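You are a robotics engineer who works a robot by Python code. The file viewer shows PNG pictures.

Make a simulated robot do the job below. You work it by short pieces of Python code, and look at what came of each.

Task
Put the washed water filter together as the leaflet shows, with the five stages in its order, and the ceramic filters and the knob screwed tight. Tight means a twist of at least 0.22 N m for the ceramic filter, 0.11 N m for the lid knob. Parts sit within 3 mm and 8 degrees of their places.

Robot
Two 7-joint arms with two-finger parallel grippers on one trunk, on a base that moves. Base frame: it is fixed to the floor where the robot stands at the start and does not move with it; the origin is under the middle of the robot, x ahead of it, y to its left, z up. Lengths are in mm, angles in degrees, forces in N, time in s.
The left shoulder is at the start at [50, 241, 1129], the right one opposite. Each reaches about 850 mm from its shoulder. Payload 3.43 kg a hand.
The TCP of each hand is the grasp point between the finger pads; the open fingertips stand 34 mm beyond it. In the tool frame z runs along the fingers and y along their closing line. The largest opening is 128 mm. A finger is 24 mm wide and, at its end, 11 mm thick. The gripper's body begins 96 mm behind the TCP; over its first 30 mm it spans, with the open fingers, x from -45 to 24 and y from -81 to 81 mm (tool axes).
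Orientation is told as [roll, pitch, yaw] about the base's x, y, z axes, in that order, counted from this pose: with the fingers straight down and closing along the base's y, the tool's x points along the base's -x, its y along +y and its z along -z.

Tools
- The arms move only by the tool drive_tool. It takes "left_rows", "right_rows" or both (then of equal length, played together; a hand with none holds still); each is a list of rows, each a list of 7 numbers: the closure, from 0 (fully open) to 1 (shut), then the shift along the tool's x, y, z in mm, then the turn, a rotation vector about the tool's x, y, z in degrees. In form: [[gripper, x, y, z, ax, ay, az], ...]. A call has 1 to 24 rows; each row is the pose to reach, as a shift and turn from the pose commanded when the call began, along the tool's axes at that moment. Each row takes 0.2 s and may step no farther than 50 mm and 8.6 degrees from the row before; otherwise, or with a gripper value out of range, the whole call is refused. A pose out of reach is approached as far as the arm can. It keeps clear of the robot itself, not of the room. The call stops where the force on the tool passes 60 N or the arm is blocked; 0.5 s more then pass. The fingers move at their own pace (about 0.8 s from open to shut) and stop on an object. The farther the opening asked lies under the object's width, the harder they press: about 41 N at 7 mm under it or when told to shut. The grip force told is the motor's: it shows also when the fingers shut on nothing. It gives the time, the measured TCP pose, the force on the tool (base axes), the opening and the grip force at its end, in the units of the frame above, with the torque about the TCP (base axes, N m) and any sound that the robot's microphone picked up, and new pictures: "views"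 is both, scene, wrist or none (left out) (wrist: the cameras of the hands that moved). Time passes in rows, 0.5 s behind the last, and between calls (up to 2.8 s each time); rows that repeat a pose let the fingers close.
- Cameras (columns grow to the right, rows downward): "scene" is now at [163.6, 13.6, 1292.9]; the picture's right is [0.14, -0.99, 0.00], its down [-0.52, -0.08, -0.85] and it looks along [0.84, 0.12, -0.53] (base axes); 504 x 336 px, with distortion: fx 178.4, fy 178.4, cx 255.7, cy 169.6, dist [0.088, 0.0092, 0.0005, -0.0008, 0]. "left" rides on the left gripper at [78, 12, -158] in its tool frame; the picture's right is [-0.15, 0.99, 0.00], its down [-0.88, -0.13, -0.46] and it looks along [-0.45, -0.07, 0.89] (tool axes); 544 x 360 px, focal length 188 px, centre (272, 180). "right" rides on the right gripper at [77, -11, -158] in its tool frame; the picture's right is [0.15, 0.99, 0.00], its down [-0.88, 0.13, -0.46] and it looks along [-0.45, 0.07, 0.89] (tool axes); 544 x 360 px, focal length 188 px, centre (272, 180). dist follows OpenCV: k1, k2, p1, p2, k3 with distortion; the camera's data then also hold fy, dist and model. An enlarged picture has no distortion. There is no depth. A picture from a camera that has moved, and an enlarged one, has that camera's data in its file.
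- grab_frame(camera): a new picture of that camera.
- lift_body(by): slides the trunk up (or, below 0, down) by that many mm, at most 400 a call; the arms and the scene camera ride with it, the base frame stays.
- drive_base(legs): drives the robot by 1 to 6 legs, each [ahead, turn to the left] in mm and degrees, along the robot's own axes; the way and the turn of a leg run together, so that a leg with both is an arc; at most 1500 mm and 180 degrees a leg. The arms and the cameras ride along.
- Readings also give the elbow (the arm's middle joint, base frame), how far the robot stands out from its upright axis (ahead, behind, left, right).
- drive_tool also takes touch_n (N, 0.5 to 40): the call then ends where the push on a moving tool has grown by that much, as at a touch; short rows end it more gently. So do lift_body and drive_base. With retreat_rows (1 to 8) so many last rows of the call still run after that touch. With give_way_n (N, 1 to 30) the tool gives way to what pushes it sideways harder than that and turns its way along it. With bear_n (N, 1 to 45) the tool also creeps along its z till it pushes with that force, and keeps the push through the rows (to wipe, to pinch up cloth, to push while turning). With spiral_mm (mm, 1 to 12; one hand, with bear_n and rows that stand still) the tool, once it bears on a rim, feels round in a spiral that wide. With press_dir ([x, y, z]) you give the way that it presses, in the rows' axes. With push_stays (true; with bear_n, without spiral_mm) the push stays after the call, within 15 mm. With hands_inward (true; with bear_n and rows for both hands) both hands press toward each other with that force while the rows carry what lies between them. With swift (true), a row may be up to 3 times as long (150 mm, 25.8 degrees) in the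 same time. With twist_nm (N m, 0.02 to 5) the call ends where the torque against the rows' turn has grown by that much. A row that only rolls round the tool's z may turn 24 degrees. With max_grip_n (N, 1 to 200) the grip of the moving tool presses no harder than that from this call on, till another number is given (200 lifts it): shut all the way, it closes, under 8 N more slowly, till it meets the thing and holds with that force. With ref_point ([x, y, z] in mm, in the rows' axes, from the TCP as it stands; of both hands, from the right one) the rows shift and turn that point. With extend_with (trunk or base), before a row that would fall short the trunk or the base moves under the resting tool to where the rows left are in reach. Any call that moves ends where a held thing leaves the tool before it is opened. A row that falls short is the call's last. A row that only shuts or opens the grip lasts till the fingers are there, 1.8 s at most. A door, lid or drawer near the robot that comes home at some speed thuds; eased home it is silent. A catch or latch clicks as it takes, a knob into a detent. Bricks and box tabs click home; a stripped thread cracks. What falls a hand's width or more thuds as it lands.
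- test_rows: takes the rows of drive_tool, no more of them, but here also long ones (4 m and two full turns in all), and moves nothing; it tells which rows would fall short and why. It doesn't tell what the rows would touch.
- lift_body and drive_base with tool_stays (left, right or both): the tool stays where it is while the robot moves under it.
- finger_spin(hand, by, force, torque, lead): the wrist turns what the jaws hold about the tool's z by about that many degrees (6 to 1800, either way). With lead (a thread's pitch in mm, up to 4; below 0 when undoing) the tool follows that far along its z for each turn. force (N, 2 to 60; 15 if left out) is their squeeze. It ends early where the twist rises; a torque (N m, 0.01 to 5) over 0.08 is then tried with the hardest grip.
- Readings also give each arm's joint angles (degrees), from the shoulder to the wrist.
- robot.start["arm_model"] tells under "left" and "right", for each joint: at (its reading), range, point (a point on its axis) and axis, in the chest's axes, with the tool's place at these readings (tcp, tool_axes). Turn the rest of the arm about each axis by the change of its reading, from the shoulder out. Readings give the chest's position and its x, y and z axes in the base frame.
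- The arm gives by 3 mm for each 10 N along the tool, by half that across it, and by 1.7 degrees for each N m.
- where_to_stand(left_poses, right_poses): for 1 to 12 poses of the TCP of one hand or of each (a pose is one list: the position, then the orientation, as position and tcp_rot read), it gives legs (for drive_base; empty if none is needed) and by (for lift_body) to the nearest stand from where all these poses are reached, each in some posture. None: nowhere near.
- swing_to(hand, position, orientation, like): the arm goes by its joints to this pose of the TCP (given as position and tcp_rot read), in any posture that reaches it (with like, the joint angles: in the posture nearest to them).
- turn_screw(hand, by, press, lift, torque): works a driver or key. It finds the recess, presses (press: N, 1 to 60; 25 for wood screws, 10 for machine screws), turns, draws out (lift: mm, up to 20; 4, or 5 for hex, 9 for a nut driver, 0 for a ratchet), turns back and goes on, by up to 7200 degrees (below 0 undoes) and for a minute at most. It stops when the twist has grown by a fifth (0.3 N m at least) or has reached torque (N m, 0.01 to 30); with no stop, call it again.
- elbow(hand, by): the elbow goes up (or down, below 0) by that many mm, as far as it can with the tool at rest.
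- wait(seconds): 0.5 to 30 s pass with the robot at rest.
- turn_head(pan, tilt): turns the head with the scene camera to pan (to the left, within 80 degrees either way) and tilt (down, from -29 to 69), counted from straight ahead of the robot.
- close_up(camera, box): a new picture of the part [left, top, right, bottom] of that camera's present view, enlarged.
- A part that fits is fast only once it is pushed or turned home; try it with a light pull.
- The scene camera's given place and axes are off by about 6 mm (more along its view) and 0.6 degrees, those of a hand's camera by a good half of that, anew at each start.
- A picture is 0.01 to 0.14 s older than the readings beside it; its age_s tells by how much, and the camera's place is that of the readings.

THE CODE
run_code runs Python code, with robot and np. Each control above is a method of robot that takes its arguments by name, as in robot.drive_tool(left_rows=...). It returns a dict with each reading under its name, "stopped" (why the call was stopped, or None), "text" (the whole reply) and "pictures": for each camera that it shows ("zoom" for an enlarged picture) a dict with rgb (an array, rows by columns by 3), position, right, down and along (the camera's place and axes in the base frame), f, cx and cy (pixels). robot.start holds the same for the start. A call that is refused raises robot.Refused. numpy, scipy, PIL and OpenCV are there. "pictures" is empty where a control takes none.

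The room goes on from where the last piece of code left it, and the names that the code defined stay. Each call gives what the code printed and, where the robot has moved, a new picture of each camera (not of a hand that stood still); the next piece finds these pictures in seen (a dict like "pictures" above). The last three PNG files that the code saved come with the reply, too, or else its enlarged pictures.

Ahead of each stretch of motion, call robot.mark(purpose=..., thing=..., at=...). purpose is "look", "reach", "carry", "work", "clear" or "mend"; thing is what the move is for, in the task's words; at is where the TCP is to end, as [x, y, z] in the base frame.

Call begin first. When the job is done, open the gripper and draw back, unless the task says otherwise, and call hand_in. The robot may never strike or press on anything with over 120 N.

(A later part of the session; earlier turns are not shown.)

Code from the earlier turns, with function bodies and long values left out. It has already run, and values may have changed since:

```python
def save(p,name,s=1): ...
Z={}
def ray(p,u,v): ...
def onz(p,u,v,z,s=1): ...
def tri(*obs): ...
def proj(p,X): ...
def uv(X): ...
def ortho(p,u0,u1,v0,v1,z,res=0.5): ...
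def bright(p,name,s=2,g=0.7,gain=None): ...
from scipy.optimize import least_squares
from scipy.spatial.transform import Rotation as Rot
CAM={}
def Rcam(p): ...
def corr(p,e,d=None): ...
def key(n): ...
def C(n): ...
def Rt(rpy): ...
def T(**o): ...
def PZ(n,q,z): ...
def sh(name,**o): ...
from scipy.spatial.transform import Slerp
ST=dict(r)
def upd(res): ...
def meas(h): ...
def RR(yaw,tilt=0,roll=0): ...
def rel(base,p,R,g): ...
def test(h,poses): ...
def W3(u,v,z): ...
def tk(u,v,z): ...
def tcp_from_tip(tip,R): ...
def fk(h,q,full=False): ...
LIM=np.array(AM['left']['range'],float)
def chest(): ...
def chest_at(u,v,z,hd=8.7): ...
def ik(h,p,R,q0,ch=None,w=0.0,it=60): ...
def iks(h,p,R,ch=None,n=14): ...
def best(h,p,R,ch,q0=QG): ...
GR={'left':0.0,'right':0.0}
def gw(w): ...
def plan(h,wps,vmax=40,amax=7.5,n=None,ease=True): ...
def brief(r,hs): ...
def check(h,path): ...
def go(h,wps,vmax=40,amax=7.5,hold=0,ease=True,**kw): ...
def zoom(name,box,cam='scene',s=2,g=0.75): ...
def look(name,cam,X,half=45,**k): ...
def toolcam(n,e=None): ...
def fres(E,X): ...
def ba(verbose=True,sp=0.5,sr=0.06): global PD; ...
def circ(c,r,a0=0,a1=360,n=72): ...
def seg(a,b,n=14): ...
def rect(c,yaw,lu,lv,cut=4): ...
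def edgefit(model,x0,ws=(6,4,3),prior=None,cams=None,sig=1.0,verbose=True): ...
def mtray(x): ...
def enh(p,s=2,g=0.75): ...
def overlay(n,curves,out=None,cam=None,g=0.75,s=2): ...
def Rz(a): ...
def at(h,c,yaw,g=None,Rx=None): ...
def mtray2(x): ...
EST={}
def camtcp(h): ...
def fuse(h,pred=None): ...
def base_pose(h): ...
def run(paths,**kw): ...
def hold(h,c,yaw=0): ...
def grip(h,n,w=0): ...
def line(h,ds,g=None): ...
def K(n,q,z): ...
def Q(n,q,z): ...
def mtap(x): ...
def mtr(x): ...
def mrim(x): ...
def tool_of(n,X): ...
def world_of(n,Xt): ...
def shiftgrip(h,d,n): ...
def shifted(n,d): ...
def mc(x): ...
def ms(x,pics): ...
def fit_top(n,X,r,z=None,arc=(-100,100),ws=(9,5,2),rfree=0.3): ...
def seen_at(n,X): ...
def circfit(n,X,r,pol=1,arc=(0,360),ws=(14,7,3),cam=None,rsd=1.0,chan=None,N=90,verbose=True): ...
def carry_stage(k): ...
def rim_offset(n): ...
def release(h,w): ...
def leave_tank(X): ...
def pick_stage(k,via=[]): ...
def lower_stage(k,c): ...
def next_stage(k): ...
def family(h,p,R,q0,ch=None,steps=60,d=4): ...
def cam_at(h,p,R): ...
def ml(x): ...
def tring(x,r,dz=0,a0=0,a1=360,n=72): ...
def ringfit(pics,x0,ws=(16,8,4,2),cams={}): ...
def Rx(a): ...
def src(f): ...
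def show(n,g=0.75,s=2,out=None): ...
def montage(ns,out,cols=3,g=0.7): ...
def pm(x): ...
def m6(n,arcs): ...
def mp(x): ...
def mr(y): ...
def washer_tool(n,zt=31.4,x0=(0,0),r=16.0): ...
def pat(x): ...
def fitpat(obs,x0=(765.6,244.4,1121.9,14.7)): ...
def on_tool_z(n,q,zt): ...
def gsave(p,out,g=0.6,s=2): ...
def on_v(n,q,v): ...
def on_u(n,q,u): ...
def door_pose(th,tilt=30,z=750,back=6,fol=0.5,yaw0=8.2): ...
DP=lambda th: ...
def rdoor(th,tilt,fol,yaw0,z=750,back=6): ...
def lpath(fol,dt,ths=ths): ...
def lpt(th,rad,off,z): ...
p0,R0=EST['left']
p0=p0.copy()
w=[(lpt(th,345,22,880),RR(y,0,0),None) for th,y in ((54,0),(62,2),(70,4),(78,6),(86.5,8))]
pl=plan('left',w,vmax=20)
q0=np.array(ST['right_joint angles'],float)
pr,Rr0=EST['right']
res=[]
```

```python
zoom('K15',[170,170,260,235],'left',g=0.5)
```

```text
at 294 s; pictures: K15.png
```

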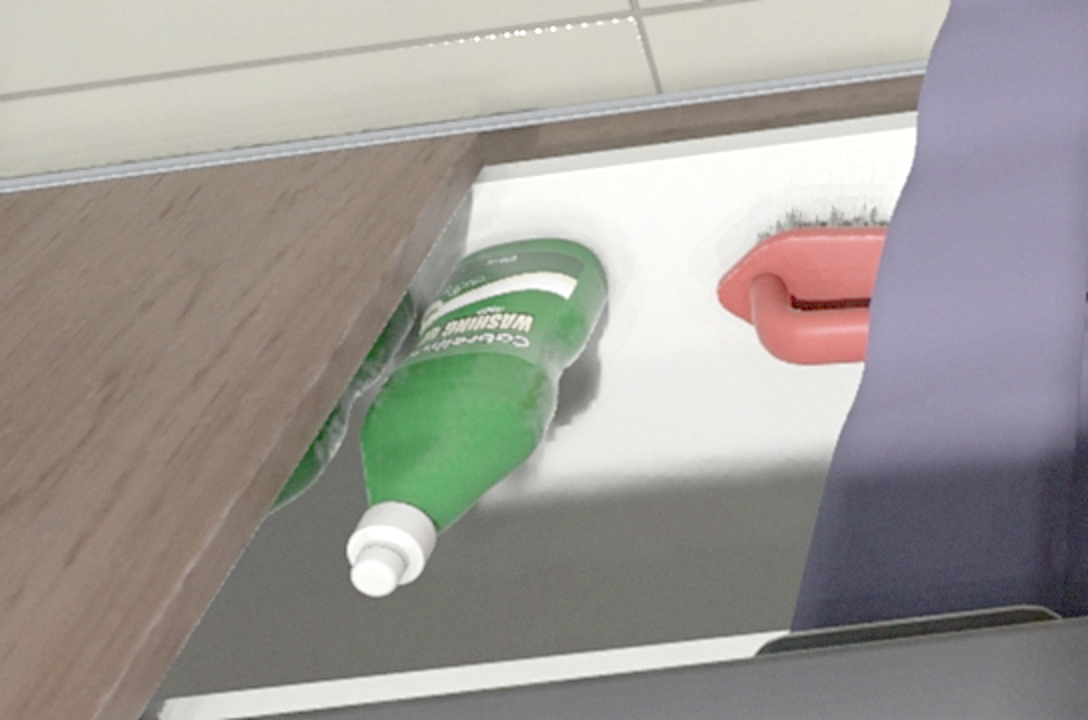

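```python
RD=lambda th: rdoor(th,28,0.25,8,762)
p,R=RD(0)
pL,RLw=EST['left']
wl=[(pL+W3(0,-12,45)-W3(0,0,0),RLw,gw(10)),(W3(300,500,1060),RR(14,0,0),gw(44))]
wr=[(W3(480,60,930),RR(8,22,0),gw(42)),(p-R[:,2]*62,R,gw(42))]
pr_=plan('right',wr,vmax=38); pl=plan('left',wl,vmax=38,n=len(pr_)); print(len(pr_),len(pl))
if check('right',pr_) and check('left',pl):
    robot.mark(purpose='reach',thing='right cupboard door handle',at=p.tolist())
    r=run({'right':pr_,'left':pl})
    look('K6','right',W3(575,87,750),half=70,g=0.6); print(uv(ST['right_elbow']))
```

```text
16 16
every row is in reach
every row is in reach
right pos [523.7, 166.9, 823.1] uv [542.2  90.5 823.1] rot [-0.2, -27.8, 8.1] F [-0.2, -0.5, -0.3] T [0.01, 0.0, 0.0] w 41.4 gf 0.0 q [ 100.   14. -124.   76. -101.   50. -109.]
left pos [224.7, 537.0, 1059.8] uv [ 299.   499.5 1059.8] rot [-0.1, -0.1, 14.1] F [-0.1, 0.7, 0.4] T [0.0, -0.01, 0.02] w 46.0 gf 0.0 q [ 130.   63. -106.  108.  -67.  103. -129.]
t 297.7 stopped: None ["left joints allow a turn about the tool's z of: [40.0, -310.0]", "right joints allow a turn about the tool's z of: [290.0, -60.0]", 'stops so far: 1']
right est [523.6 164.6 822.5] uv [541.8  88.2 822.5] read-est [0.1 2.3 0.6] cam-est [-0.7 -0.5  0.2]
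left est [ 225.1  537.2 1059.8] uv [ 299.4  499.6 1059.8] read-est [-0.4 -0.2 -0. ] cam-est [-0.5 -0.4 -0.2]
[ 255.8 -115.8 1166.1]
at 298 s; pictures: scene, right, left, K6.png
```

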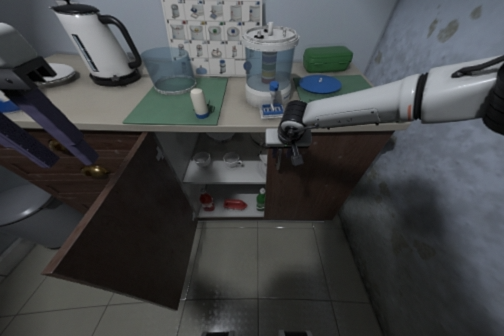

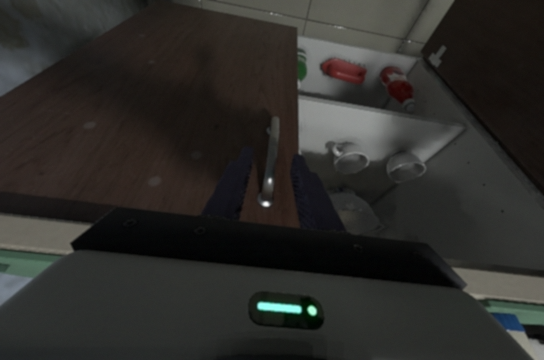

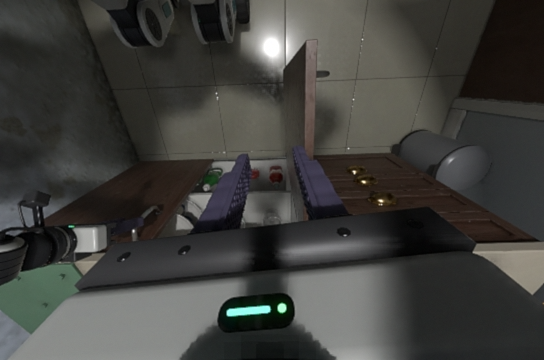

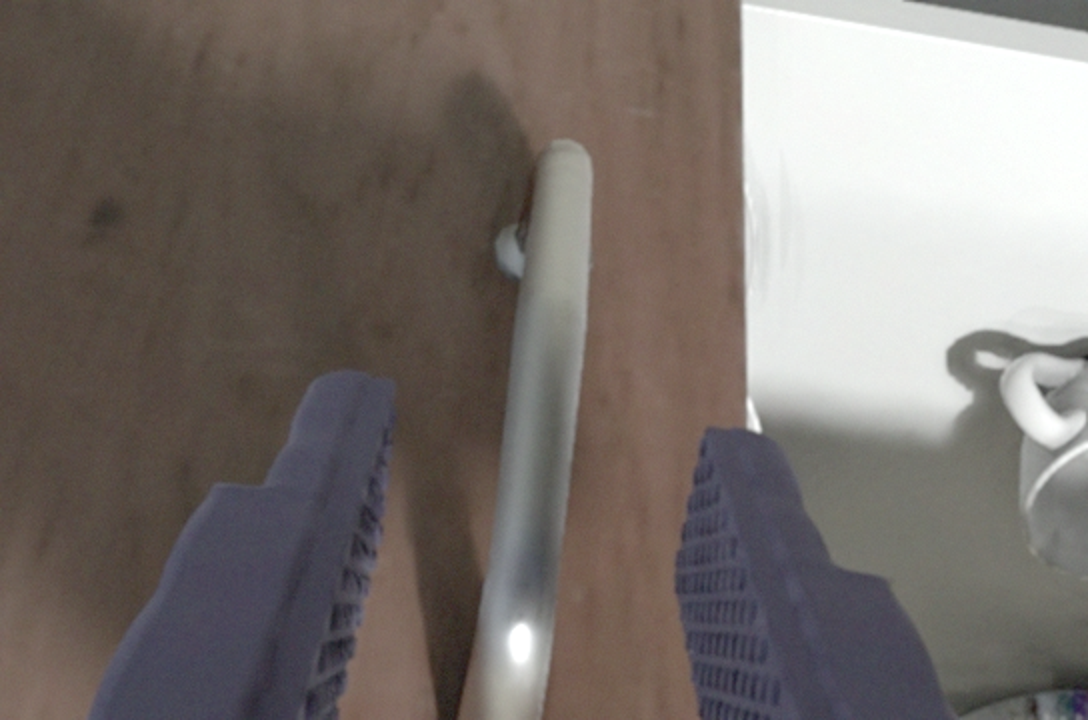

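```python
m=on_u('K6',(552,310),574); print(m, uv(seen_at('K6',W3(*m))))
dv=uv(seen_at('K6',W3(*m)))[1]-87
p,R=RD(0); tgt=p+W3(0,dv,0)-W3(0,0,0)
r=go('right',[(tgt,R,gw(40))],vmax=16)
r=grip('right',30)
if 9<ST['right_gripper_width']<15:
    p0,R0=EST['right']; p0=p0.copy(); D0=RD(0)[0]
    path=[(p0+RD(th)[0]-D0,Rz(0.25*th)@R0,GR['right']) for th in (0.5,1.5,3,5,8,11.5,15,19,23,27,30.5,33.5,35.5,36.5)]
    if check('right',path):
        robot.mark(purpose='work',thing='right cupboard door',at=path[-1][0].tolist())
        r=run({'right':path},give_way_n=5); print(uv(ST['right_elbow']))
    look('K16','scene',W3(800,130,590),half=42,g=0.55); look('K17','left',W3(800,130,590),half=42,g=0.55)
```

```text
[574.    87.92 738.62] [574.8  88.5 738.5]
right pos [552.8, 170.0, 768.1] uv [571.4  89.4 768.1] rot [0.5, -28.2, 7.9] F [-0.5, 0.9, -0.3] T [-0.02, 0.0, 0.02] w 41.4 gf 0.0 q [  91.   10. -124.   61. -100.   44. -115.]
t 299.3 stopped: None ["right joints allow a turn about the tool's z of: [300.0, -50.0]", 'stops so far: 1']
right est [553.  168.7 767.9] uv [571.4  88.2 767.9] read-est [-0.2  1.3  0.2] cam-est [ 0.4 -1.4  0.6]
right pos [552.6, 170.4, 768.2] uv [571.3  89.8 768.2] rot [0.1, -28.2, 8.1] F [0.1, -0.4, -0.7] T [-0.02, -0.07, 0.0] w 11.4 gf 24.8 q [  91.    9. -124.   61. -101.   45. -115.]
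t 301.5 stopped: None ["right joints allow a turn about the tool's z of: [300.0, -50.0]", 'stops so far: 1']
every row is in reach
right off by [-6.7  5.3 -0.3]
right pos [334.3, 35.9, 767.6] uv [336.  -12.1 767.6] rot [-2.6, -30.1, 15.3] F [-4.1, 3.9, -0.9] T [-0.23, -0.3, 0.13] w 11.5 gf 25.2 q [ 100.   43. -136.  127. -146.   58.  -78.]
t 304.7 stopped: None ["right joints allow a turn about the tool's z of: [310.0, -100.0]", 'stops so far: 1']
right est [334.2  35.2 767.9] uv [335.8 -12.8 767.9] read-est [ 0.1  0.7 -0.3] cam-est [-0.1 -0.5  0.2]
[ 189.5 -258.5 1149. ]
at 305 s; pictures: scene, right, left, K16.png, K17.png
```

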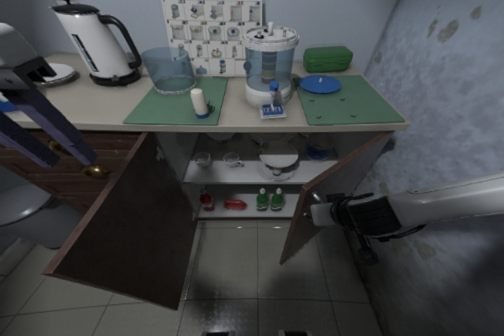

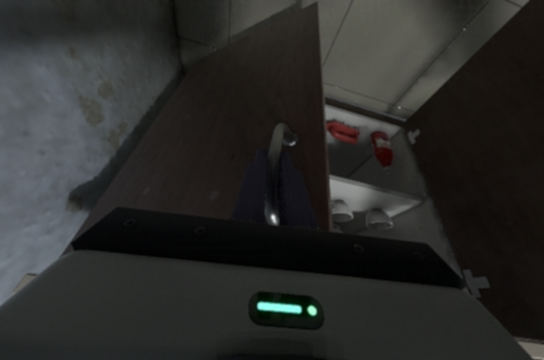

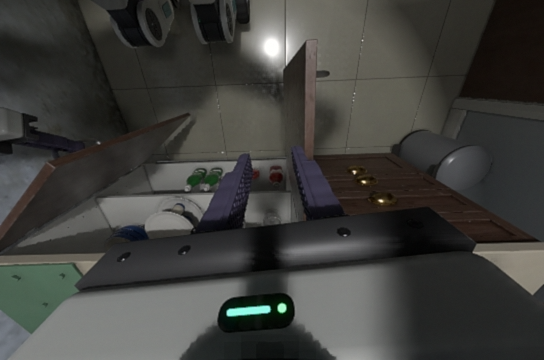

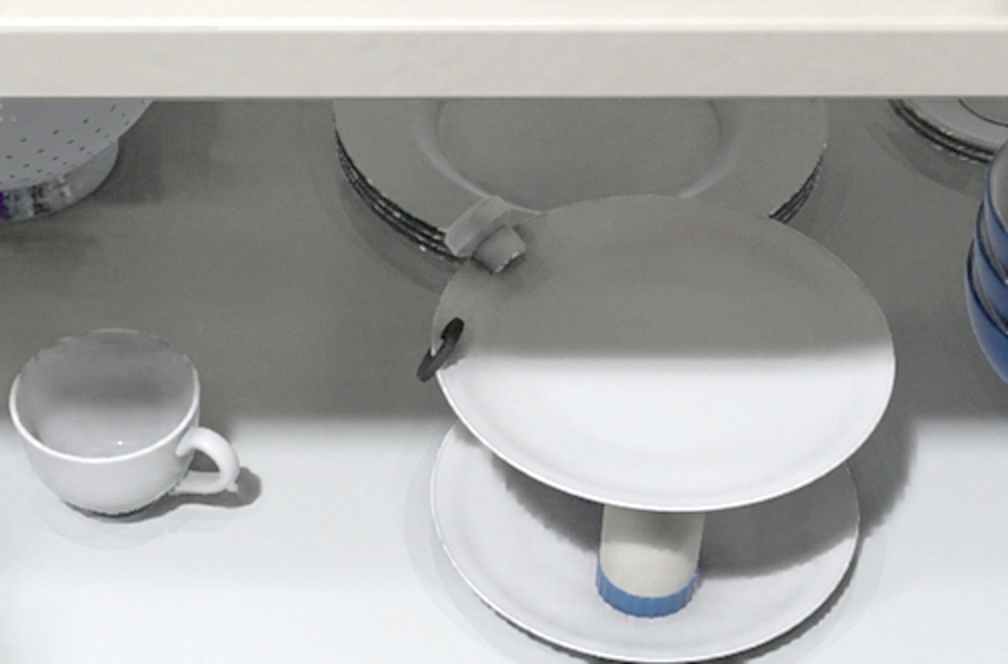

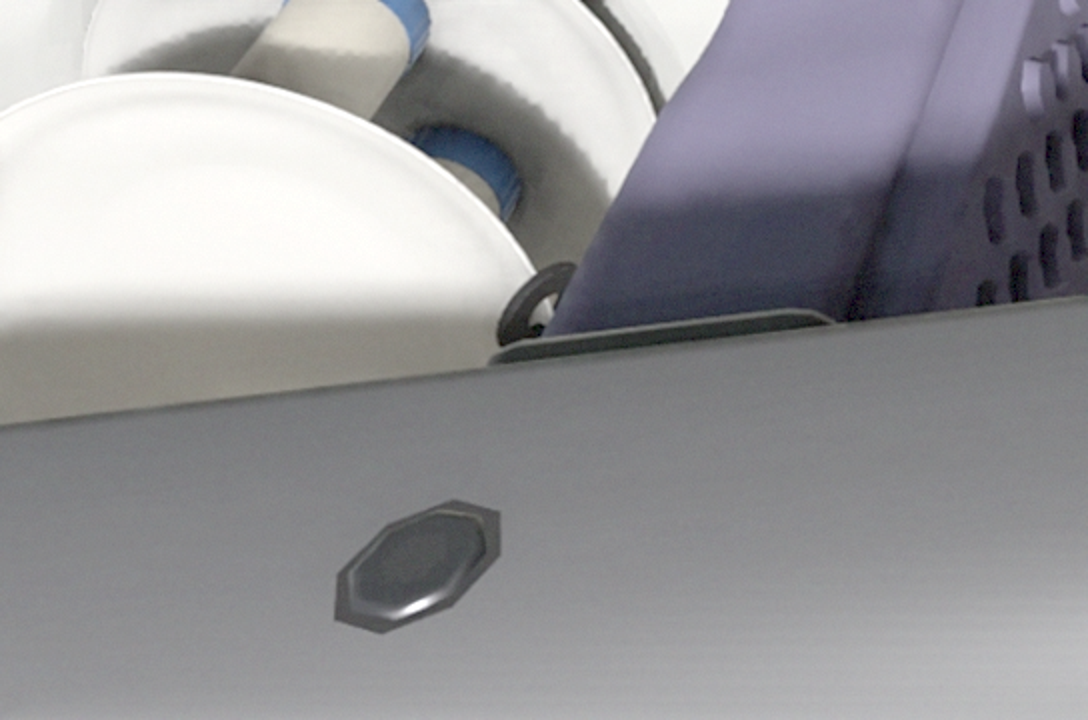

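```python
zoom('K18',[256,136,304,184],g=0.55); zoom('K19',[138,188,218,241],'left',g=0.55); zoom('K20',[290,128,345,170],g=0.55)
```

```text
at 305 s; pictures: K18.png, K19.png, K20.png
```

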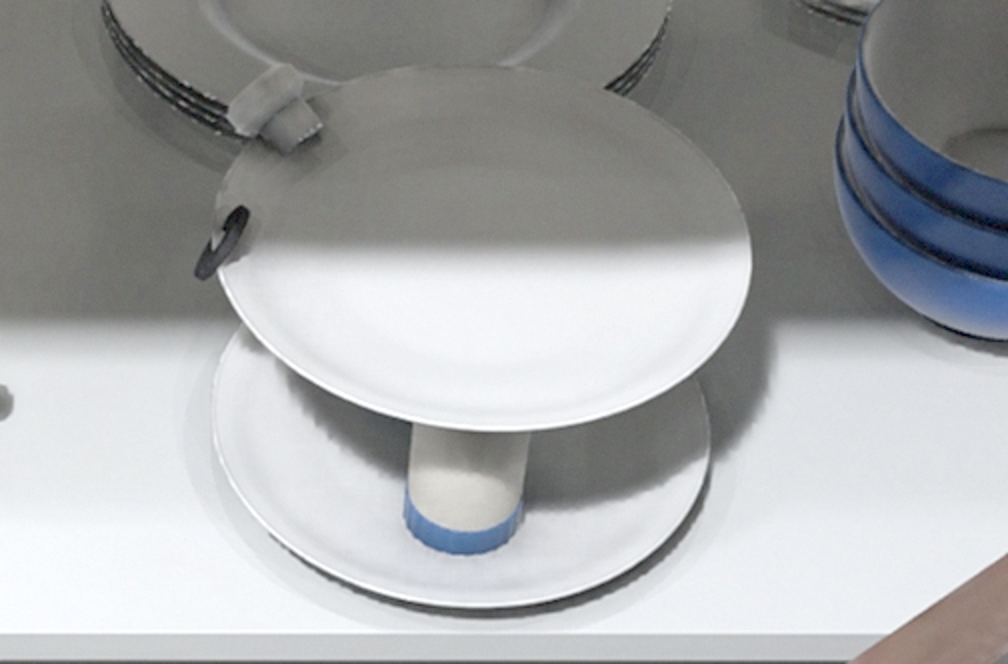

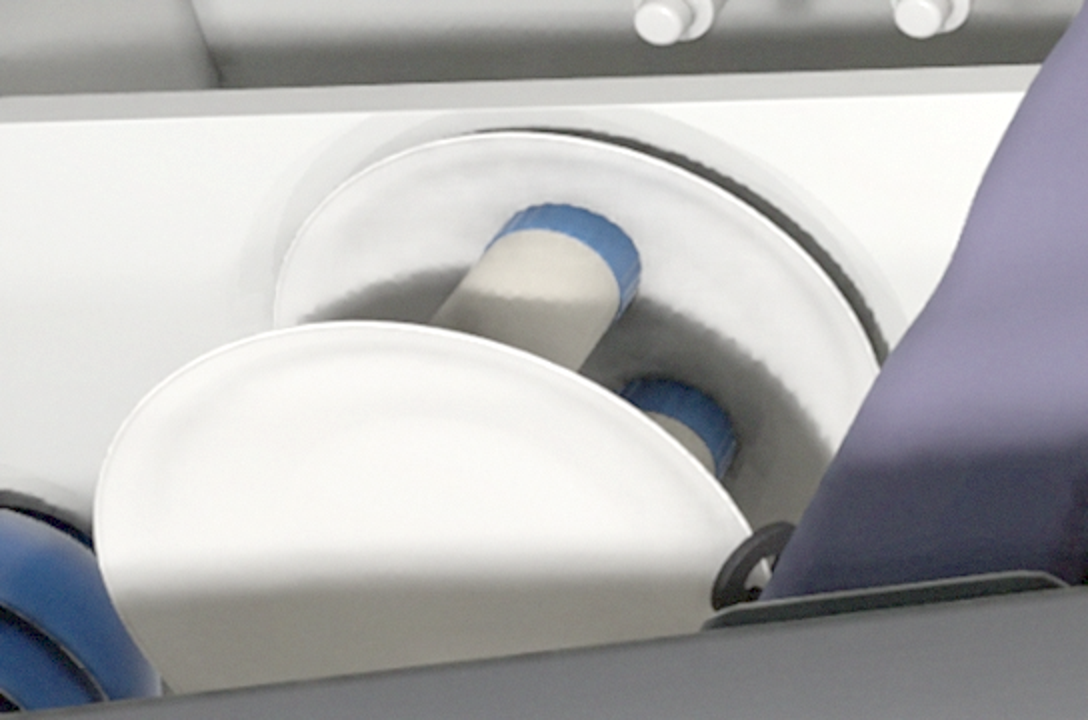

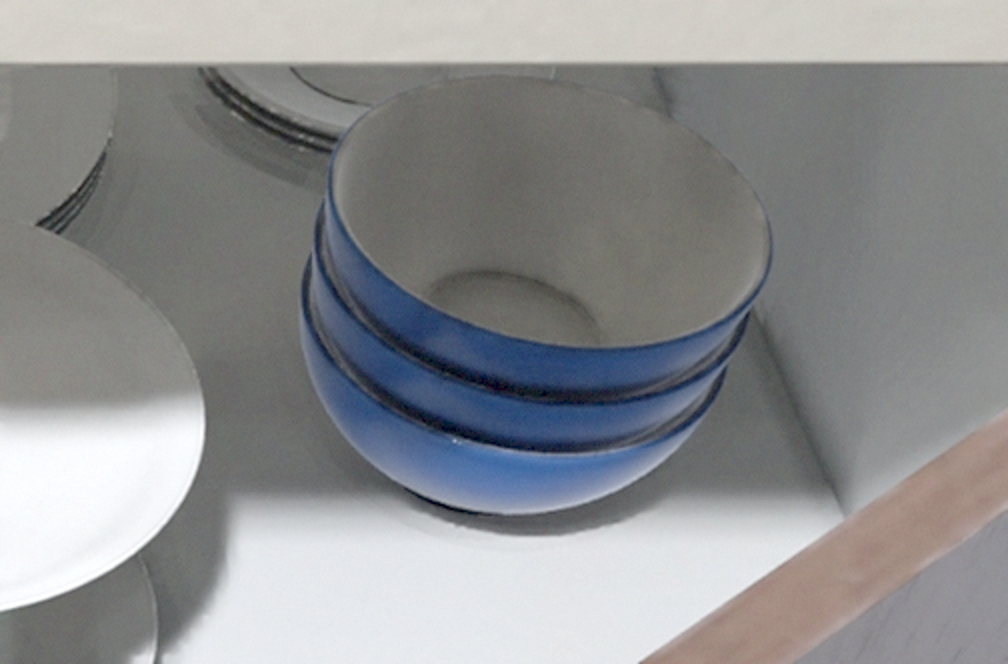

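```python
def fitcirc3(obs,x0,fixr=None,tiltsd=None):
    """obs: picture -> list of 2x pixel points on a circle; x=(cx,cy,cz,rx,ry,r)"""
    def res(x):
        out=[]
        for n,Q in obs.items():
            q=proj(C(n),tring(x,x[5],0,0,360,1441))*2
            for a in Q:
                d=np.linalg.norm(q-np.array(a),axis=1); i=min(max(d.argmin(),1),1439); t=q[i+1]-q[i-1]; t/=np.linalg.norm(t); out.append(np.cross(t,np.array(a)-q[i]))
        if fixr: out.append((x[5]-fixr)*10)
        if tiltsd: out+= [x[3]/tiltsd,x[4]/tiltsd]
        return np.array(out)
    s=least_squares(res,x0,diff_step=1e-5,x_scale=1); print('uv',uv(s.x[:3]).round(1),'tilt',s.x[3:5].round(1),'r',s.x[5].round(1),'rms',np.sqrt((s.fun**2).mean()).round(1)); return s.x
import warnings; warnings.filterwarnings('ignore')
up={'K18':[(751,255),(735,190),(700,143),(620,93),(480,66),(380,71),(230,170),(250,334),(330,392),(420,424),(510,431),(600,416),(680,380),(735,320)],
    'K19':[(94,520),(105,460),(150,395),(230,345),(360,321),(480,336),(580,372),(660,428),(720,487),(110,610),(160,690)]}
xu=fitcirc3(up,[*W3(770,60,630),0,0,100])
lo={'K18':[(213,410),(225,355),(230,490),(290,555),(380,597),(470,608),(560,598),(640,560),(695,500),(710,440)],
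    'K19':[(275,310),(290,245),(340,187),(420,147),(520,132),(620,148),(720,190),(800,250),(860,330)]}
xl=fitcirc3(lo,[*W3(760,60,545),0,0,100])
f1={'K18':[(409,490),(420,514),(440,527),(465,531),(495,526),(514,512),(522,492)],'K19':[(492,252),(510,236),(540,230),(580,241),(610,265),(619,295)]}
xf1=fitcirc3(f1,[*W3(715,60,550),0,0,23],fixr=22.5,tiltsd=1)
print('washer',uv(T(K18=(222,243),K19=(762,568))[0]))
print('filter2 collar top',uv(PZ('K19',(662,468),xf1[2])))
```

```text
uv [736.8  66.7 640.3] tilt [-1.3 -1. ] r 98.1 rms 3.2
uv [736.7  67.  543.5] tilt [ 0.2 -0.8] r 98.8 rms 3.5
uv [697.1  68.3 543.7] tilt [ 2.1 -2. ] r 22.3 rms 2.2
washer [734.7 162.9 637.6]
filter2 collar top [772.9  84.  543.7]
at 305 s; pictures: none, as the robot has not moved
```

```python
zoom('K21',[280,165,340,215],g=0.55); zoom('K22',[20,140,80,190],'left',g=0.55)
```

```text
at 305 s; pictures: K21.png, K22.png
```

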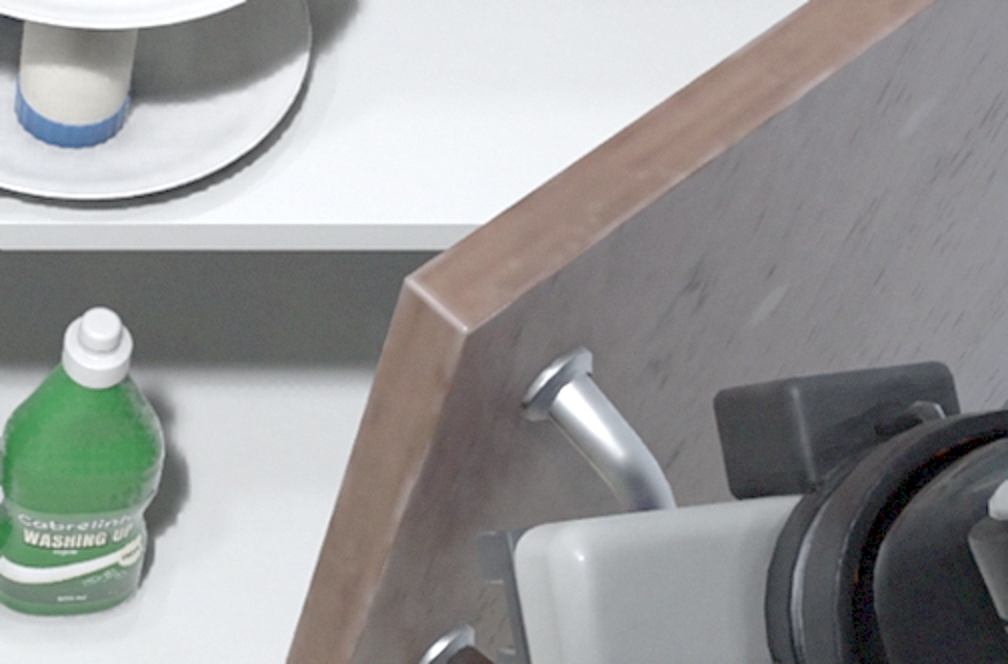

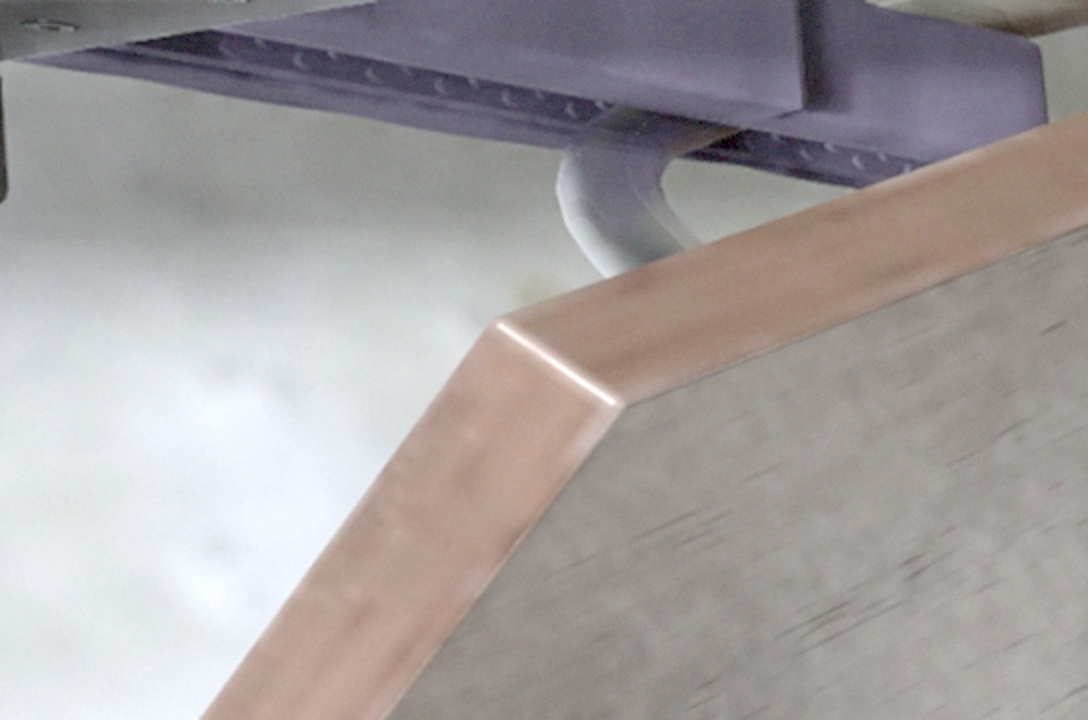

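```python
a=sh('outer',K21=(468,332),K22=(495,321)); b=sh('inner',K21=(407,278),K22=(624,406))
A=uv((a+b)/2)[:2]; B=uv(PZ('K21',(870,0),865.6))[:2]; d=(A-B)/np.linalg.norm(A-B); thr=np.degrees(np.arctan2(-d[0],d[1])); print('angle',thr,'hinge end',A-450*d)
def rpt(th,rad,off,z):
    s,c=np.sin(np.radians(th)),np.cos(np.radians(th)); p=np.array([620.,-314.])+rad*np.array([-s,c])+(off+8)*np.array([c,s]); return W3(p[0],p[1],z)
print(uv(rpt(38,445,0,866)))
p0,R0=EST['right']; p0=p0.copy()
wA=[(W3(334,-16,808),RR(17,20,0),gw(38)),(W3(336,-16,870),RR(15,8,0),gw(38)),(W3(365,-22,922),RR(10,0,0),gw(20)),(rpt(38,290,28,928),RR(5,0,0),gw(3)),(rpt(38,290,42,880),RR(5,0,0),gw(2))]
wB=[(rpt(th,290,22,880),RR(5,0,0),None) for th in (40,50,60,70,81)]
plA=plan('right',wA,vmax=32); check('right',plA)
q=np.array(ST['right_joint angles'],float)
for pp,RRr,_ in plA+wB:
    q,e,m,el=ik('right',pp,RRr,q,w=0.03); 
    print(uv(pp).round(),round(e,1),round(m),uv(el).round(),end=' | ')
```

```text
outer [333.7  94.  867.2] uv [343.7  45.4 867.2] [0.3, 0.3]
inner [345.8 105.8 866.9] uv [357.4  55.4 866.9] [0.1, 0.1]
angle 36.61528677572637 hinge end [ 618.9 -310.8]
[352.3  41.6 866. ]
every row is in reach
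[336. -13. 772.] 0.0 17 [ 175. -274. 1130.] | [335. -15. 786.] 0.0 17 [ 163. -286. 1126.] | [334. -16. 809.] 0.0 19 [ 155. -292. 1134.] | [334. -16. 839.] 0.0 22 [ 158. -289. 1144.] | [336. -16. 868.] 0.0 26 [ 165. -282. 1154.] | [345. -18. 900.] 0.0 32 [ 171. -274. 1166.] | [363. -22. 922.] 0.0 29 [ 181. -262. 1174.] | [388. -30. 925.] 0.0 28 [ 188. -254. 1174.] | [422. -44. 927.] 0.0 28 [ 197. -243. 1173.] | [453. -57. 928.] 0.0 27 [ 207. -230. 1171.] | [471. -63. 928.] 0.0 27 [ 214. -220. 1170.] | [478. -61. 907.] 0.0 29 [ 219. -213. 1160.] | [480. -56. 887.] 0.0 30 [ 223. -209. 1149.] | [481. -55. 880.] 0.0 30 [ 224. -208. 1145.] | [457. -73. 880.] 0.0 31 [ 206. -236. 1147.] | [ 417. -105.  880.] 0.0 31 [ 172. -276. 1146.] | [ 384. -143.  880.] 0.0 30 [ 134. -308. 1143.] | [ 358. -187.  880.] 0.0 28 [  96. -332. 1137.] | [ 338. -239.  880.] 0.0 20 [  59. -348. 1132.] |
at 305 s; pictures: scene
```

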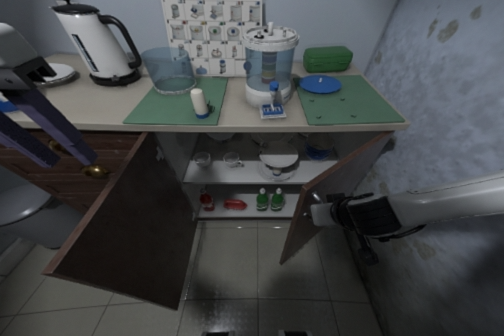

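```python
wA[3]=(rpt(36.6,290,28,928),RR(5,0,0),gw(3)); wA[4]=(rpt(36.6,290,40,880),RR(5,0,0),gw(2))
robot.mark(purpose='reach',thing='right cupboard door',at=wA[-1][0].tolist())
release('right',38)
r=run({'right':plan('right',wA,vmax=32)})
wB=[(rpt(th,290,22,880),RR(5,0,0),None) for th in (39,48,58,68)]
pl=plan('right',wB,vmax=20)
if r['stopped'] is None and check('right',pl):
    robot.mark(purpose='work',thing='right cupboard door',at=rpt(80,290,22,880).tolist())
    r=run({'right':pl}); print(uv(ST['right_elbow']),ST['stands out'])
    f=robot.grab_frame(camera='scene')['pictures']['scene']; Z['K5']=f; CAM['K5']='scene'
    for q in [(680,440),(712,520),(745,620)]: print(uv(PZ('K5',q,0)))
```

```text
right pos [491.1, 17.2, 879.0] uv [488.5 -53.  879. ] rot [0.0, 0.1, 4.7] F [0.0, -0.2, 0.3] T [-0.02, -0.02, 0.01] w 0.1 gf 7.6 q [ 102.   30. -115.   66.  -72.   77. -144.]
t 309.3 stopped: None ["right joints allow a turn about the tool's z of: [320.0, -20.0]", 'stops so far: 1']
right est [489.8  16.9 879.4] uv [487.2 -53.1 879.4] read-est [ 1.3  0.3 -0.4] cam-est [ 1.1 -0.6 -0.5]
every row is in reach
right pos [385.1, -125.5, 879.5] uv [ 363.3 -179.1  879.5] rot [0.0, 0.1, 4.7] F [0.4, 0.1, 0.3] T [0.01, -0.04, 0.03] w 0.1 gf 8.2 q [ 113.   62. -122.   99.  -81.   78. -144.]
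t 312.1 stopped: None ["right joints allow a turn about the tool's z of: [320.0, -20.0]", 'stops so far: 1']
right est [ 384.9 -125.   880. ] uv [ 363.1 -178.6  880. ] read-est [ 0.2 -0.5 -0.5] cam-est [ 1.  -0.8  0.4]
[ 107.  -321.5 1174.8] [507.0, 280.0, 575.0, 576.0]
[ 686.1 -439.     0. ]
[ 421.6 -445.9   -0. ]
[ 189.5 -430.5    0. ]
at 312 s; pictures: scene, right
```

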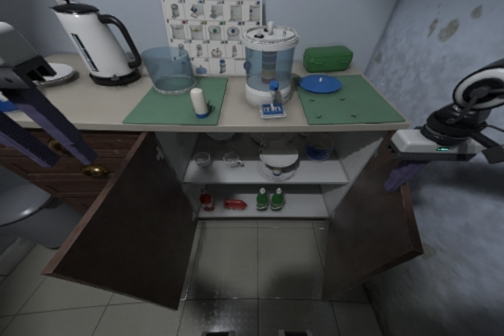

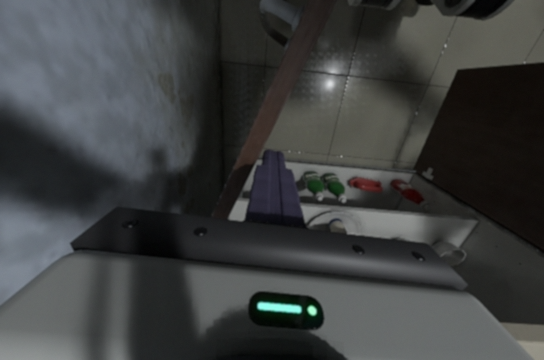

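```python
wB=[(rpt(74,270,22,880),RR(5,0,0),None),(rpt(79.5,250,22,880),RR(5,0,0),None)]
pl=plan('right',wB,vmax=18)
if check('right',pl):
    r=run({'right':pl}); print(uv(ST['right_elbow']),ST['stands out'])
print(robot.start['arm_model']['left']['point'],robot.start['arm_model']['left']['tcp'])
t,Ro,P_,A_=fk('left',np.array(ST['left_joint angles'],float),True); print((Ro.T@(P_-t).T).T.round(0)); print((Ro.T@A_.T).T.round(2))
```

```text
every row is in reach
right pos [410.9, -184.2, 879.0] uv [ 380.4 -240.9  879. ] rot [0.1, 0.2, 5.3] F [-1.0, -0.3, 0.4] T [-0.02, 0.02, -0.01] w 0.1 gf 7.5 q [ 113.   64. -123.   88.  -79.   79. -156.]
t 313.5 stopped: None ["right joints allow a turn about the tool's z of: [330.0, -10.0]", 'stops so far: 1']
right est [ 410.4 -183.3  879.4] uv [ 380.1 -240.   879.4] read-est [ 0.5 -0.9 -0.4] cam-est [ 0.4 -0.6 -0.4]
[  98.8 -324.8 1172.9] [522.0, 280.0, 575.0, 577.0]
[[50.0, 176.7, 0.0], [50.0, 241.1, 0.0], [71.2, 292.2, 74.7], [135.2, 398.4, 254.0], [208.9, 360.4, 306.3], [361.8, 251.3, 386.0], [361.8, 251.3, 331.0]] [361.8, 251.2, 150.0]
[[ 356. -102.  -64.]
 [ 350.  -38.  -64.]
 [ 309.   41.  -91.]
 [ 197.  215. -161.]
 [ 125.  155. -190.]
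 [  -0.    0. -236.]
 [  -0.    0. -181.]]
[[ 0.11 -0.99  0.  ]
 [ 0.64  0.07 -0.77]
 [ 0.44 -0.85  0.29]
 [-0.43  0.08  0.9 ]
 [ 0.61  0.76  0.22]
 [-0.78  0.63  0.  ]
 [-0.    0.   -1.  ]]
at 314 s; pictures: scene, right
```

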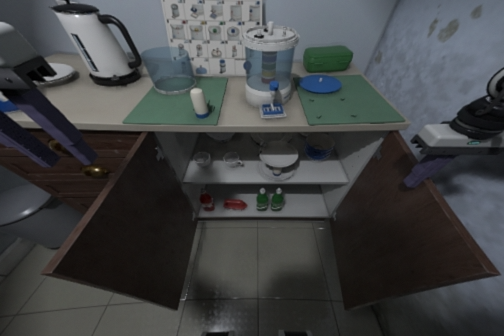

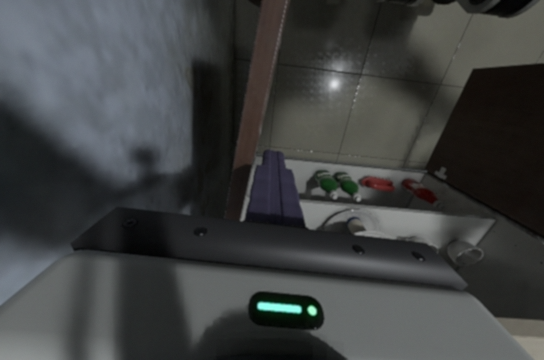

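```python
def HR(yaw,tilt,spin=0):
    """yaw in the counter frame, tilt from straight down, spin about the tool's z"""
    return RR(8.2+yaw,tilt,0)@Rot.from_euler('z',spin,degrees=True).as_matrix()
def track(h,q,seq,ch,w=0.03,n=10):
    """seq of (p,R): follow with interpolation"""
    c,Rc=ch; t,Ro=fk(h,q); p0_=c+Rc@t; R0_=Rc@Ro; out=[]; q=np.array(q,float)
    for p1,R1 in seq:
        sl=Slerp([0,1],Rot.from_matrix(np.array([R0_,R1]))); E=[];M=[];J=[];EL=[]
        for s in np.linspace(0,1,n+1)[1:]:
            qn,e,m,el=ik(h,p0_+(p1-p0_)*s,sl(s).as_matrix(),q,ch,w=w); J.append(np.abs(qn-q).max()); q=qn; E.append(e);M.append(m);EL.append(uv(el))
        EL=np.array(EL); out.append(dict(err=round(max(E),1),marg=round(min(M)),jump=round(max(J)),el=EL[-1].round().tolist(),vr=(round(EL[:,1].min()),round(EL[:,1].max())),q=q.round().tolist())); p0_,R0_=p1,R1
    return q,out
qR=np.array(ST['right_joint angles'],float); qL=np.array(ST['left_joint angles'],float)
for spin in (90,-90):
  for phi in (10,30):
    d=np.array([np.cos(np.radians(phi)),np.sin(np.radians(phi))]); g=np.array([737,67])-d*112
    Rg=HR(phi,75,spin); G=W3(g[0],g[1],643)
    q,o=track('right',qR,[(W3(420,-100,860),HR(0,25,spin*0.3)),(W3(520,-10,690),Rg)],chest()); print(spin,phi,o[-1])
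    for ub,zc in ((130,1000),(180,1000),(130,930)):
        q2=q.copy()
        for s in np.linspace(0,1,8):
            ch=chest_at(-100+(ub+100)*s,182,1121+(zc-1121)*s,8.2); q2,e,m,el=ik('right',W3(520,-10,690),Rg,q2,ch,w=0.03)
        q3,o=track('right',q2,[(G,Rg),(G+[0,0,25],Rg),(W3(g[0]-15,g[1]-170,730),HR(phi-10,75,spin))],ch); print('   ',ub,zc,round(e,1),uv(el).round(),o[0],o[2])
```

```text
90 10 {'err': np.float64(5.0), 'marg': 0, 'jump': 29, 'el': [4.0, -82.0, 816.0], 'vr': (-323, -82), 'q': [5.0, 5.0, -8.0, 77.0, -148.0, 7.0, -117.0]}
    130 1000 0.0 [ -5. -36. 751.] {'err': np.float64(0.0), 'marg': 4, 'jump': 3, 'el': [102.0, 16.0, 709.0], 'vr': (-28, 16), 'q': [-19.0, -14.0, -3.0, 112.0, -160.0, 22.0, -126.0]} {'err': np.float64(0.3), 'marg': 0, 'jump': 2, 'el': [106.0, -53.0, 698.0], 'vr': (-53, 14), 'q': [-17.0, -2.0, 15.0, 129.0, -156.0, 39.0, -111.0]}
    180 1000 0.0 [ -2. -55. 794.] {'err': np.float64(0.0), 'marg': 8, 'jump': 3, 'el': [102.0, 13.0, 726.0], 'vr': (-45, 13), 'q': [-29.0, -13.0, -5.0, 118.0, -155.0, 19.0, -130.0]} {'err': np.float64(0.0), 'marg': 4, 'jump': 3, 'el': [102.0, -49.0, 717.0], 'vr': (-49, 14), 'q': [-28.0, -3.0, 16.0, 136.0, -151.0, 36.0, -113.0]}
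    130 930 39.8 [  5. -21. 676.] {'err': np.float64(7.3), 'marg': 0, 'jump': 2, 'el': [111.0, 60.0, 651.0], 'vr': (-15, 60), 'q': [-18.0, -22.0, -1.0, 124.0, -164.0, 36.0, -128.0]} {'err': np.float64(18.3), 'marg': 0, 'jump': 5, 'el': [139.0, -76.0, 622.0], 'vr': (-76, 62), 'q': [-11.0, 2.0, 15.0, 138.0, -161.0, 54.0, -100.0]}
90 30 {'err': np.float64(0.0), 'marg': 18, 'jump': 13, 'el': [93.0, -236.0, 909.0], 'vr': (-324, -236), 'q': [31.0, 39.0, -65.0, 69.0, -129.0, -15.0, -89.0]}
    130 1000 0.0 [  44. -233.  781.] {'err': np.float64(0.0), 'marg': 16, 'jump': 3, 'el': [160.0, -204.0, 726.0], 'vr': (-228, -204), 'q': [-8.0, 29.0, -16.0, 106.0, -124.0, 17.0, -122.0]} {'err': np.float64(0.0), 'marg': 28, 'jump': 3, 'el': [115.0, -288.0, 801.0], 'vr': (-288, -205), 'q': [-24.0, 47.0, 9.0, 116.0, -109.0, 17.0, -115.0]}
    180 1000 0.0 [  59. -249.  823.] {'err': np.float64(0.0), 'marg': 11, 'jump': 4, 'el': [162.0, -207.0, 735.0], 'vr': (-243, -207), 'q': [-18.0, 29.0, -13.0, 114.0, -125.0, 15.0, -124.0]} {'err': np.float64(0.0), 'marg': 21, 'jump': 5, 'el': [121.0, -301.0, 838.0], 'vr': (-301, -206), 'q': [-40.0, 50.0, 16.0, 123.0, -103.0, 10.0, -119.0]}
    130 930 0.0 [  40. -213.  699.] {'err': np.float64(0.0), 'marg': 4, 'jump': 3, 'el': [158.0, -177.0, 644.0], 'vr': (-205, -177), 'q': [-8.0, 23.0, -6.0, 118.0, -133.0, 33.0, -115.0]} {'err': np.float64(0.0), 'marg': 19, 'jump': 3, 'el': [126.0, -255.0, 695.0], 'vr': (-255, -184), 'q': [-17.0, 38.0, 21.0, 124.0, -114.0, 39.0, -110.0]}
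-90 10 {'err': np.float64(256.0), 'marg': 0, 'jump': 28, 'el': [257.0, -90.0, 1055.0], 'vr': (-313, -90), 'q': [81.0, 8.0, -147.0, 84.0, -164.0, 69.0, -102.0]}
    130 1000 381.8 [ 460.   72. 1033.] {'err': np.float64(183.4), 'marg': 0, 'jump': 5, 'el': [490.0, -43.0, 1001.0], 'vr': (-43, 68), 'q': [93.0, -1.0, -147.0, 116.0, -164.0, 93.0, -104.0]} {'err': np.float64(426.2), 'marg': 0, 'jump': 13, 'el': [310.0, -342.0, 1000.0], 'vr': (-342, -60), 'q': [98.0, 68.0, -147.0, 144.0, -164.0, 81.0, -150.0]}
    180 1000 386.8 [511.  72. 985.] {'err': np.float64(201.4), 'marg': 0, 'jump': 3, 'el': [537.0, -11.0, 994.0], 'vr': (-11, 67), 'q': [92.0, -7.0, -147.0, 123.0, -164.0, 103.0, -99.0]} {'err': np.float64(441.1), 'marg': 0, 'jump': 25, 'el': [352.0, -345.0, 992.0], 'vr': (-345, -17), 'q': [94.0, 69.0, -147.0, 144.0, -164.0, 90.0, -148.0]}
    130 930 299.9 [ 459.   37. 1026.] {'err': np.float64(142.1), 'marg': 0, 'jump': 5, 'el': [484.0, -60.0, 994.0], 'vr': (-60, 37), 'q': [105.0, 2.0, -147.0, 126.0, -164.0, 92.0, -107.0]} {'err': np.float64(361.3), 'marg': 0, 'jump': 11, 'el': [252.0, -362.0, 927.0], 'vr': (-362, -95), 'q': [99.0, 80.0, -136.0, 144.0, -164.0, 70.0, -162.0]}
-90 30 {'err': np.float64(442.2), 'marg': 0, 'jump': 30, 'el': [68.0, -206.0, 874.0], 'vr': (-317, -206), 'q': [21.0, 31.0, -42.0, 62.0, -164.0, -21.0, -172.0]}
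    130 1000 518.0 [ 113. -317.  841.] {'err': np.float64(438.9), 'marg': 0, 'jump': 5, 'el': [218.0, -284.0, 789.0], 'vr': (-317, -284), 'q': [6.0, 49.0, -44.0, 114.0, -164.0, 22.0, -172.0]} {'err': np.float64(415.0), 'marg': 0, 'jump': 5, 'el': [140.0, -340.0, 873.0], 'vr': (-340, -305), 'q': [-26.0, 65.0, -1.0, 117.0, -164.0, 6.0, -172.0]}
    180 1000 551.5 [  87. -286.  843.] {'err': np.float64(489.6), 'marg': 0, 'jump': 4, 'el': [228.0, -292.0, 795.0], 'vr': (-292, -286), 'q': [-5.0, 51.0, -40.0, 125.0, -164.0, 29.0, -172.0]} {'err': np.float64(465.5), 'marg': 0, 'jump': 7, 'el': [138.0, -329.0, 878.0], 'vr': (-329, -312), 'q': [-44.0, 60.0, 14.0, 123.0, -164.0, 3.0, -172.0]}
    130 930 848.4 [ 131. -360.  870.] {'err': np.float64(386.9), 'marg': 0, 'jump': 14, 'el': [252.0, -320.0, 778.0], 'vr': (-362, -320), 'q': [22.0, 60.0, -57.0, 125.0, -164.0, 32.0, -172.0]} {'err': np.float64(351.2), 'marg': 0, 'jump': 10, 'el': [148.0, -362.0, 866.0], 'vr': (-362, -335), 'q': [-42.0, 76.0, 20.0, 125.0, -164.0, 11.0, -172.0]}
at 314 s; pictures: none, as the robot has not moved
```

```python
rng=np.random.default_rng(1)
def sols(h,p,R,ch,N=60):
    out=[]
    for _ in range(N):
        q0_=rng.uniform(LIM[:,0]*0.9,LIM[:,1]*0.9); q,e,m,el=ik(h,p,R,q0_,ch,w=0.0,it=50)
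        if e<0.3 and m>8: out.append((q,m,uv(el)))
    return out
for ub,zc in ((150,1040),(210,1040)):
  ch=chest_at(ub,182,zc,8.2)
  for phi in (12,):
    for spin in (90,-90):
        d=np.array([np.cos(np.radians(phi)),np.sin(np.radians(phi))]); g=np.array([737,67])-d*112
        S_=sols('right',W3(g[0],g[1],643),HR(phi,74,spin),ch,80)
        print(ub,zc,phi,spin,len(S_))
        for q,m,el in sorted(S_,key=lambda s:-s[2][2])[::max(1,len(S_)//8)]: print('    ',q.round().tolist(),round(m),el.round().tolist())
```

```text
150 1040 12 90 20
     [68.0, 31.0, -138.0, 107.0, -35.0, -82.0, -137.0] 9 [448.0, -207.0, 925.0]
     [59.0, 38.0, -125.0, 107.0, 140.0, 75.0, 34.0] 22 [412.0, -236.0, 898.0]
     [42.0, 43.0, -103.0, 107.0, -47.0, -65.0, -157.0] 15 [358.0, -258.0, 861.0]
     [28.0, 44.0, -85.0, 107.0, 130.0, 57.0, 15.0] 34 [311.0, -261.0, 831.0]
     [17.0, 43.0, -72.0, 107.0, 128.0, 51.0, 9.0] 36 [278.0, -255.0, 812.0]
     [4.0, 37.0, -54.0, 107.0, 126.0, 41.0, -1.0] 37 [228.0, -234.0, 785.0]
     [-10.0, 25.0, -34.0, 107.0, -51.0, -27.0, 160.0] 12 [167.0, -180.0, 756.0]
     [-21.0, -13.0, -0.0, 107.0, -140.0, 19.0, -145.0] 10 [108.0, 10.0, 751.0]
     [-21.0, -2.0, -8.0, 107.0, 14.0, -14.0, 70.0] 21 [110.0, -44.0, 743.0]
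     [-19.0, 5.0, -15.0, 107.0, -14.0, -14.0, 105.0] 28 [118.0, -83.0, 742.0]
150 1040 12 -90 24
     [65.0, 34.0, -133.0, 107.0, 143.0, 79.0, -141.0] 14 [434.0, -220.0, 915.0]
     [61.0, 36.0, -128.0, 107.0, -39.0, -77.0, 36.0] 19 [421.0, -230.0, 905.0]
     [57.0, 39.0, -122.0, 107.0, -42.0, -74.0, 32.0] 25 [404.0, -241.0, 892.0]
     [46.0, 43.0, -108.0, 107.0, -46.0, -67.0, 25.0] 37 [369.0, -255.0, 868.0]
     [24.0, 44.0, -80.0, 107.0, -51.0, -55.0, 13.0] 37 [298.0, -259.0, 824.0]
     [11.0, 41.0, -63.0, 107.0, -53.0, -46.0, 4.0] 37 [254.0, -247.0, 798.0]
     [-15.0, 16.0, -24.0, 107.0, -41.0, -19.0, -39.0] 37 [138.0, -136.0, 746.0]
     [-21.0, -2.0, -9.0, 107.0, 13.0, -14.0, -108.0] 21 [110.0, -45.0, 743.0]
210 1040 12 90 21
     [59.0, 36.0, -134.0, 114.0, -42.0, -87.0, -144.0] 13 [476.0, -228.0, 895.0]
     [53.0, 40.0, -126.0, 114.0, -46.0, -82.0, -149.0] 21 [451.0, -245.0, 881.0]
     [34.0, 46.0, -103.0, 114.0, -53.0, -71.0, -159.0] 13 [386.0, -269.0, 848.0]
     [19.0, 47.0, -85.0, 114.0, 123.0, 62.0, 14.0] 30 [337.0, -271.0, 826.0]
     [-3.0, 41.0, -57.0, 114.0, 118.0, 47.0, 3.0] 30 [257.0, -250.0, 795.0]
     [-12.0, 35.0, -45.0, 114.0, 117.0, 38.0, -3.0] 30 [218.0, -226.0, 782.0]
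     [-33.0, -13.0, -2.0, 114.0, -128.0, 17.0, -158.0] 10 [113.0, 10.0, 775.0]
     [-32.0, -1.0, -10.0, 114.0, 13.0, -9.0, 70.0] 22 [114.0, -51.0, 766.0]
     [-31.0, 1.0, -12.0, 114.0, -0.0, -9.0, 86.0] 24 [116.0, -63.0, 765.0]
     [-30.0, 5.0, -14.0, 114.0, -20.0, -10.0, 108.0] 28 [120.0, -81.0, 763.0]
     [-30.0, 7.0, -15.0, 114.0, 151.0, 10.0, -62.0] 13 [123.0, -90.0, 763.0]
210 1040 12 -90 28
     [62.0, 33.0, -139.0, 114.0, -40.0, -90.0, 39.0] 8 [490.0, -216.0, 903.0]
     [51.0, 41.0, -124.0, 114.0, -47.0, -81.0, 30.0] 23 [445.0, -249.0, 878.0]
     [37.0, 46.0, -106.0, 114.0, -53.0, -72.0, 22.0] 30 [393.0, -267.0, 852.0]
     [26.0, 47.0, -93.0, 114.0, 124.0, 66.0, -163.0] 9 [359.0, -272.0, 836.0]
     [3.0, 44.0, -65.0, 114.0, -61.0, -51.0, 7.0] 30 [281.0, -260.0, 804.0]
     [-17.0, 31.0, -38.0, 114.0, -63.0, -33.0, -8.0] 30 [194.0, -207.0, 775.0]
     [-31.0, 1.0, -11.0, 114.0, 3.0, -9.0, -98.0] 24 [116.0, -60.0, 765.0]
     [-31.0, 4.0, -14.0, 114.0, -17.0, -9.0, -76.0] 27 [120.0, -78.0, 764.0]
     [-30.0, 6.0, -15.0, 114.0, -27.0, -10.0, -64.0] 29 [122.0, -88.0, 763.0]
     [-29.0, 10.0, -18.0, 114.0, -40.0, -12.0, -49.0] 30 [128.0, -104.0, 763.0]
at 314 s; pictures: none, as the robot has not moved
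```

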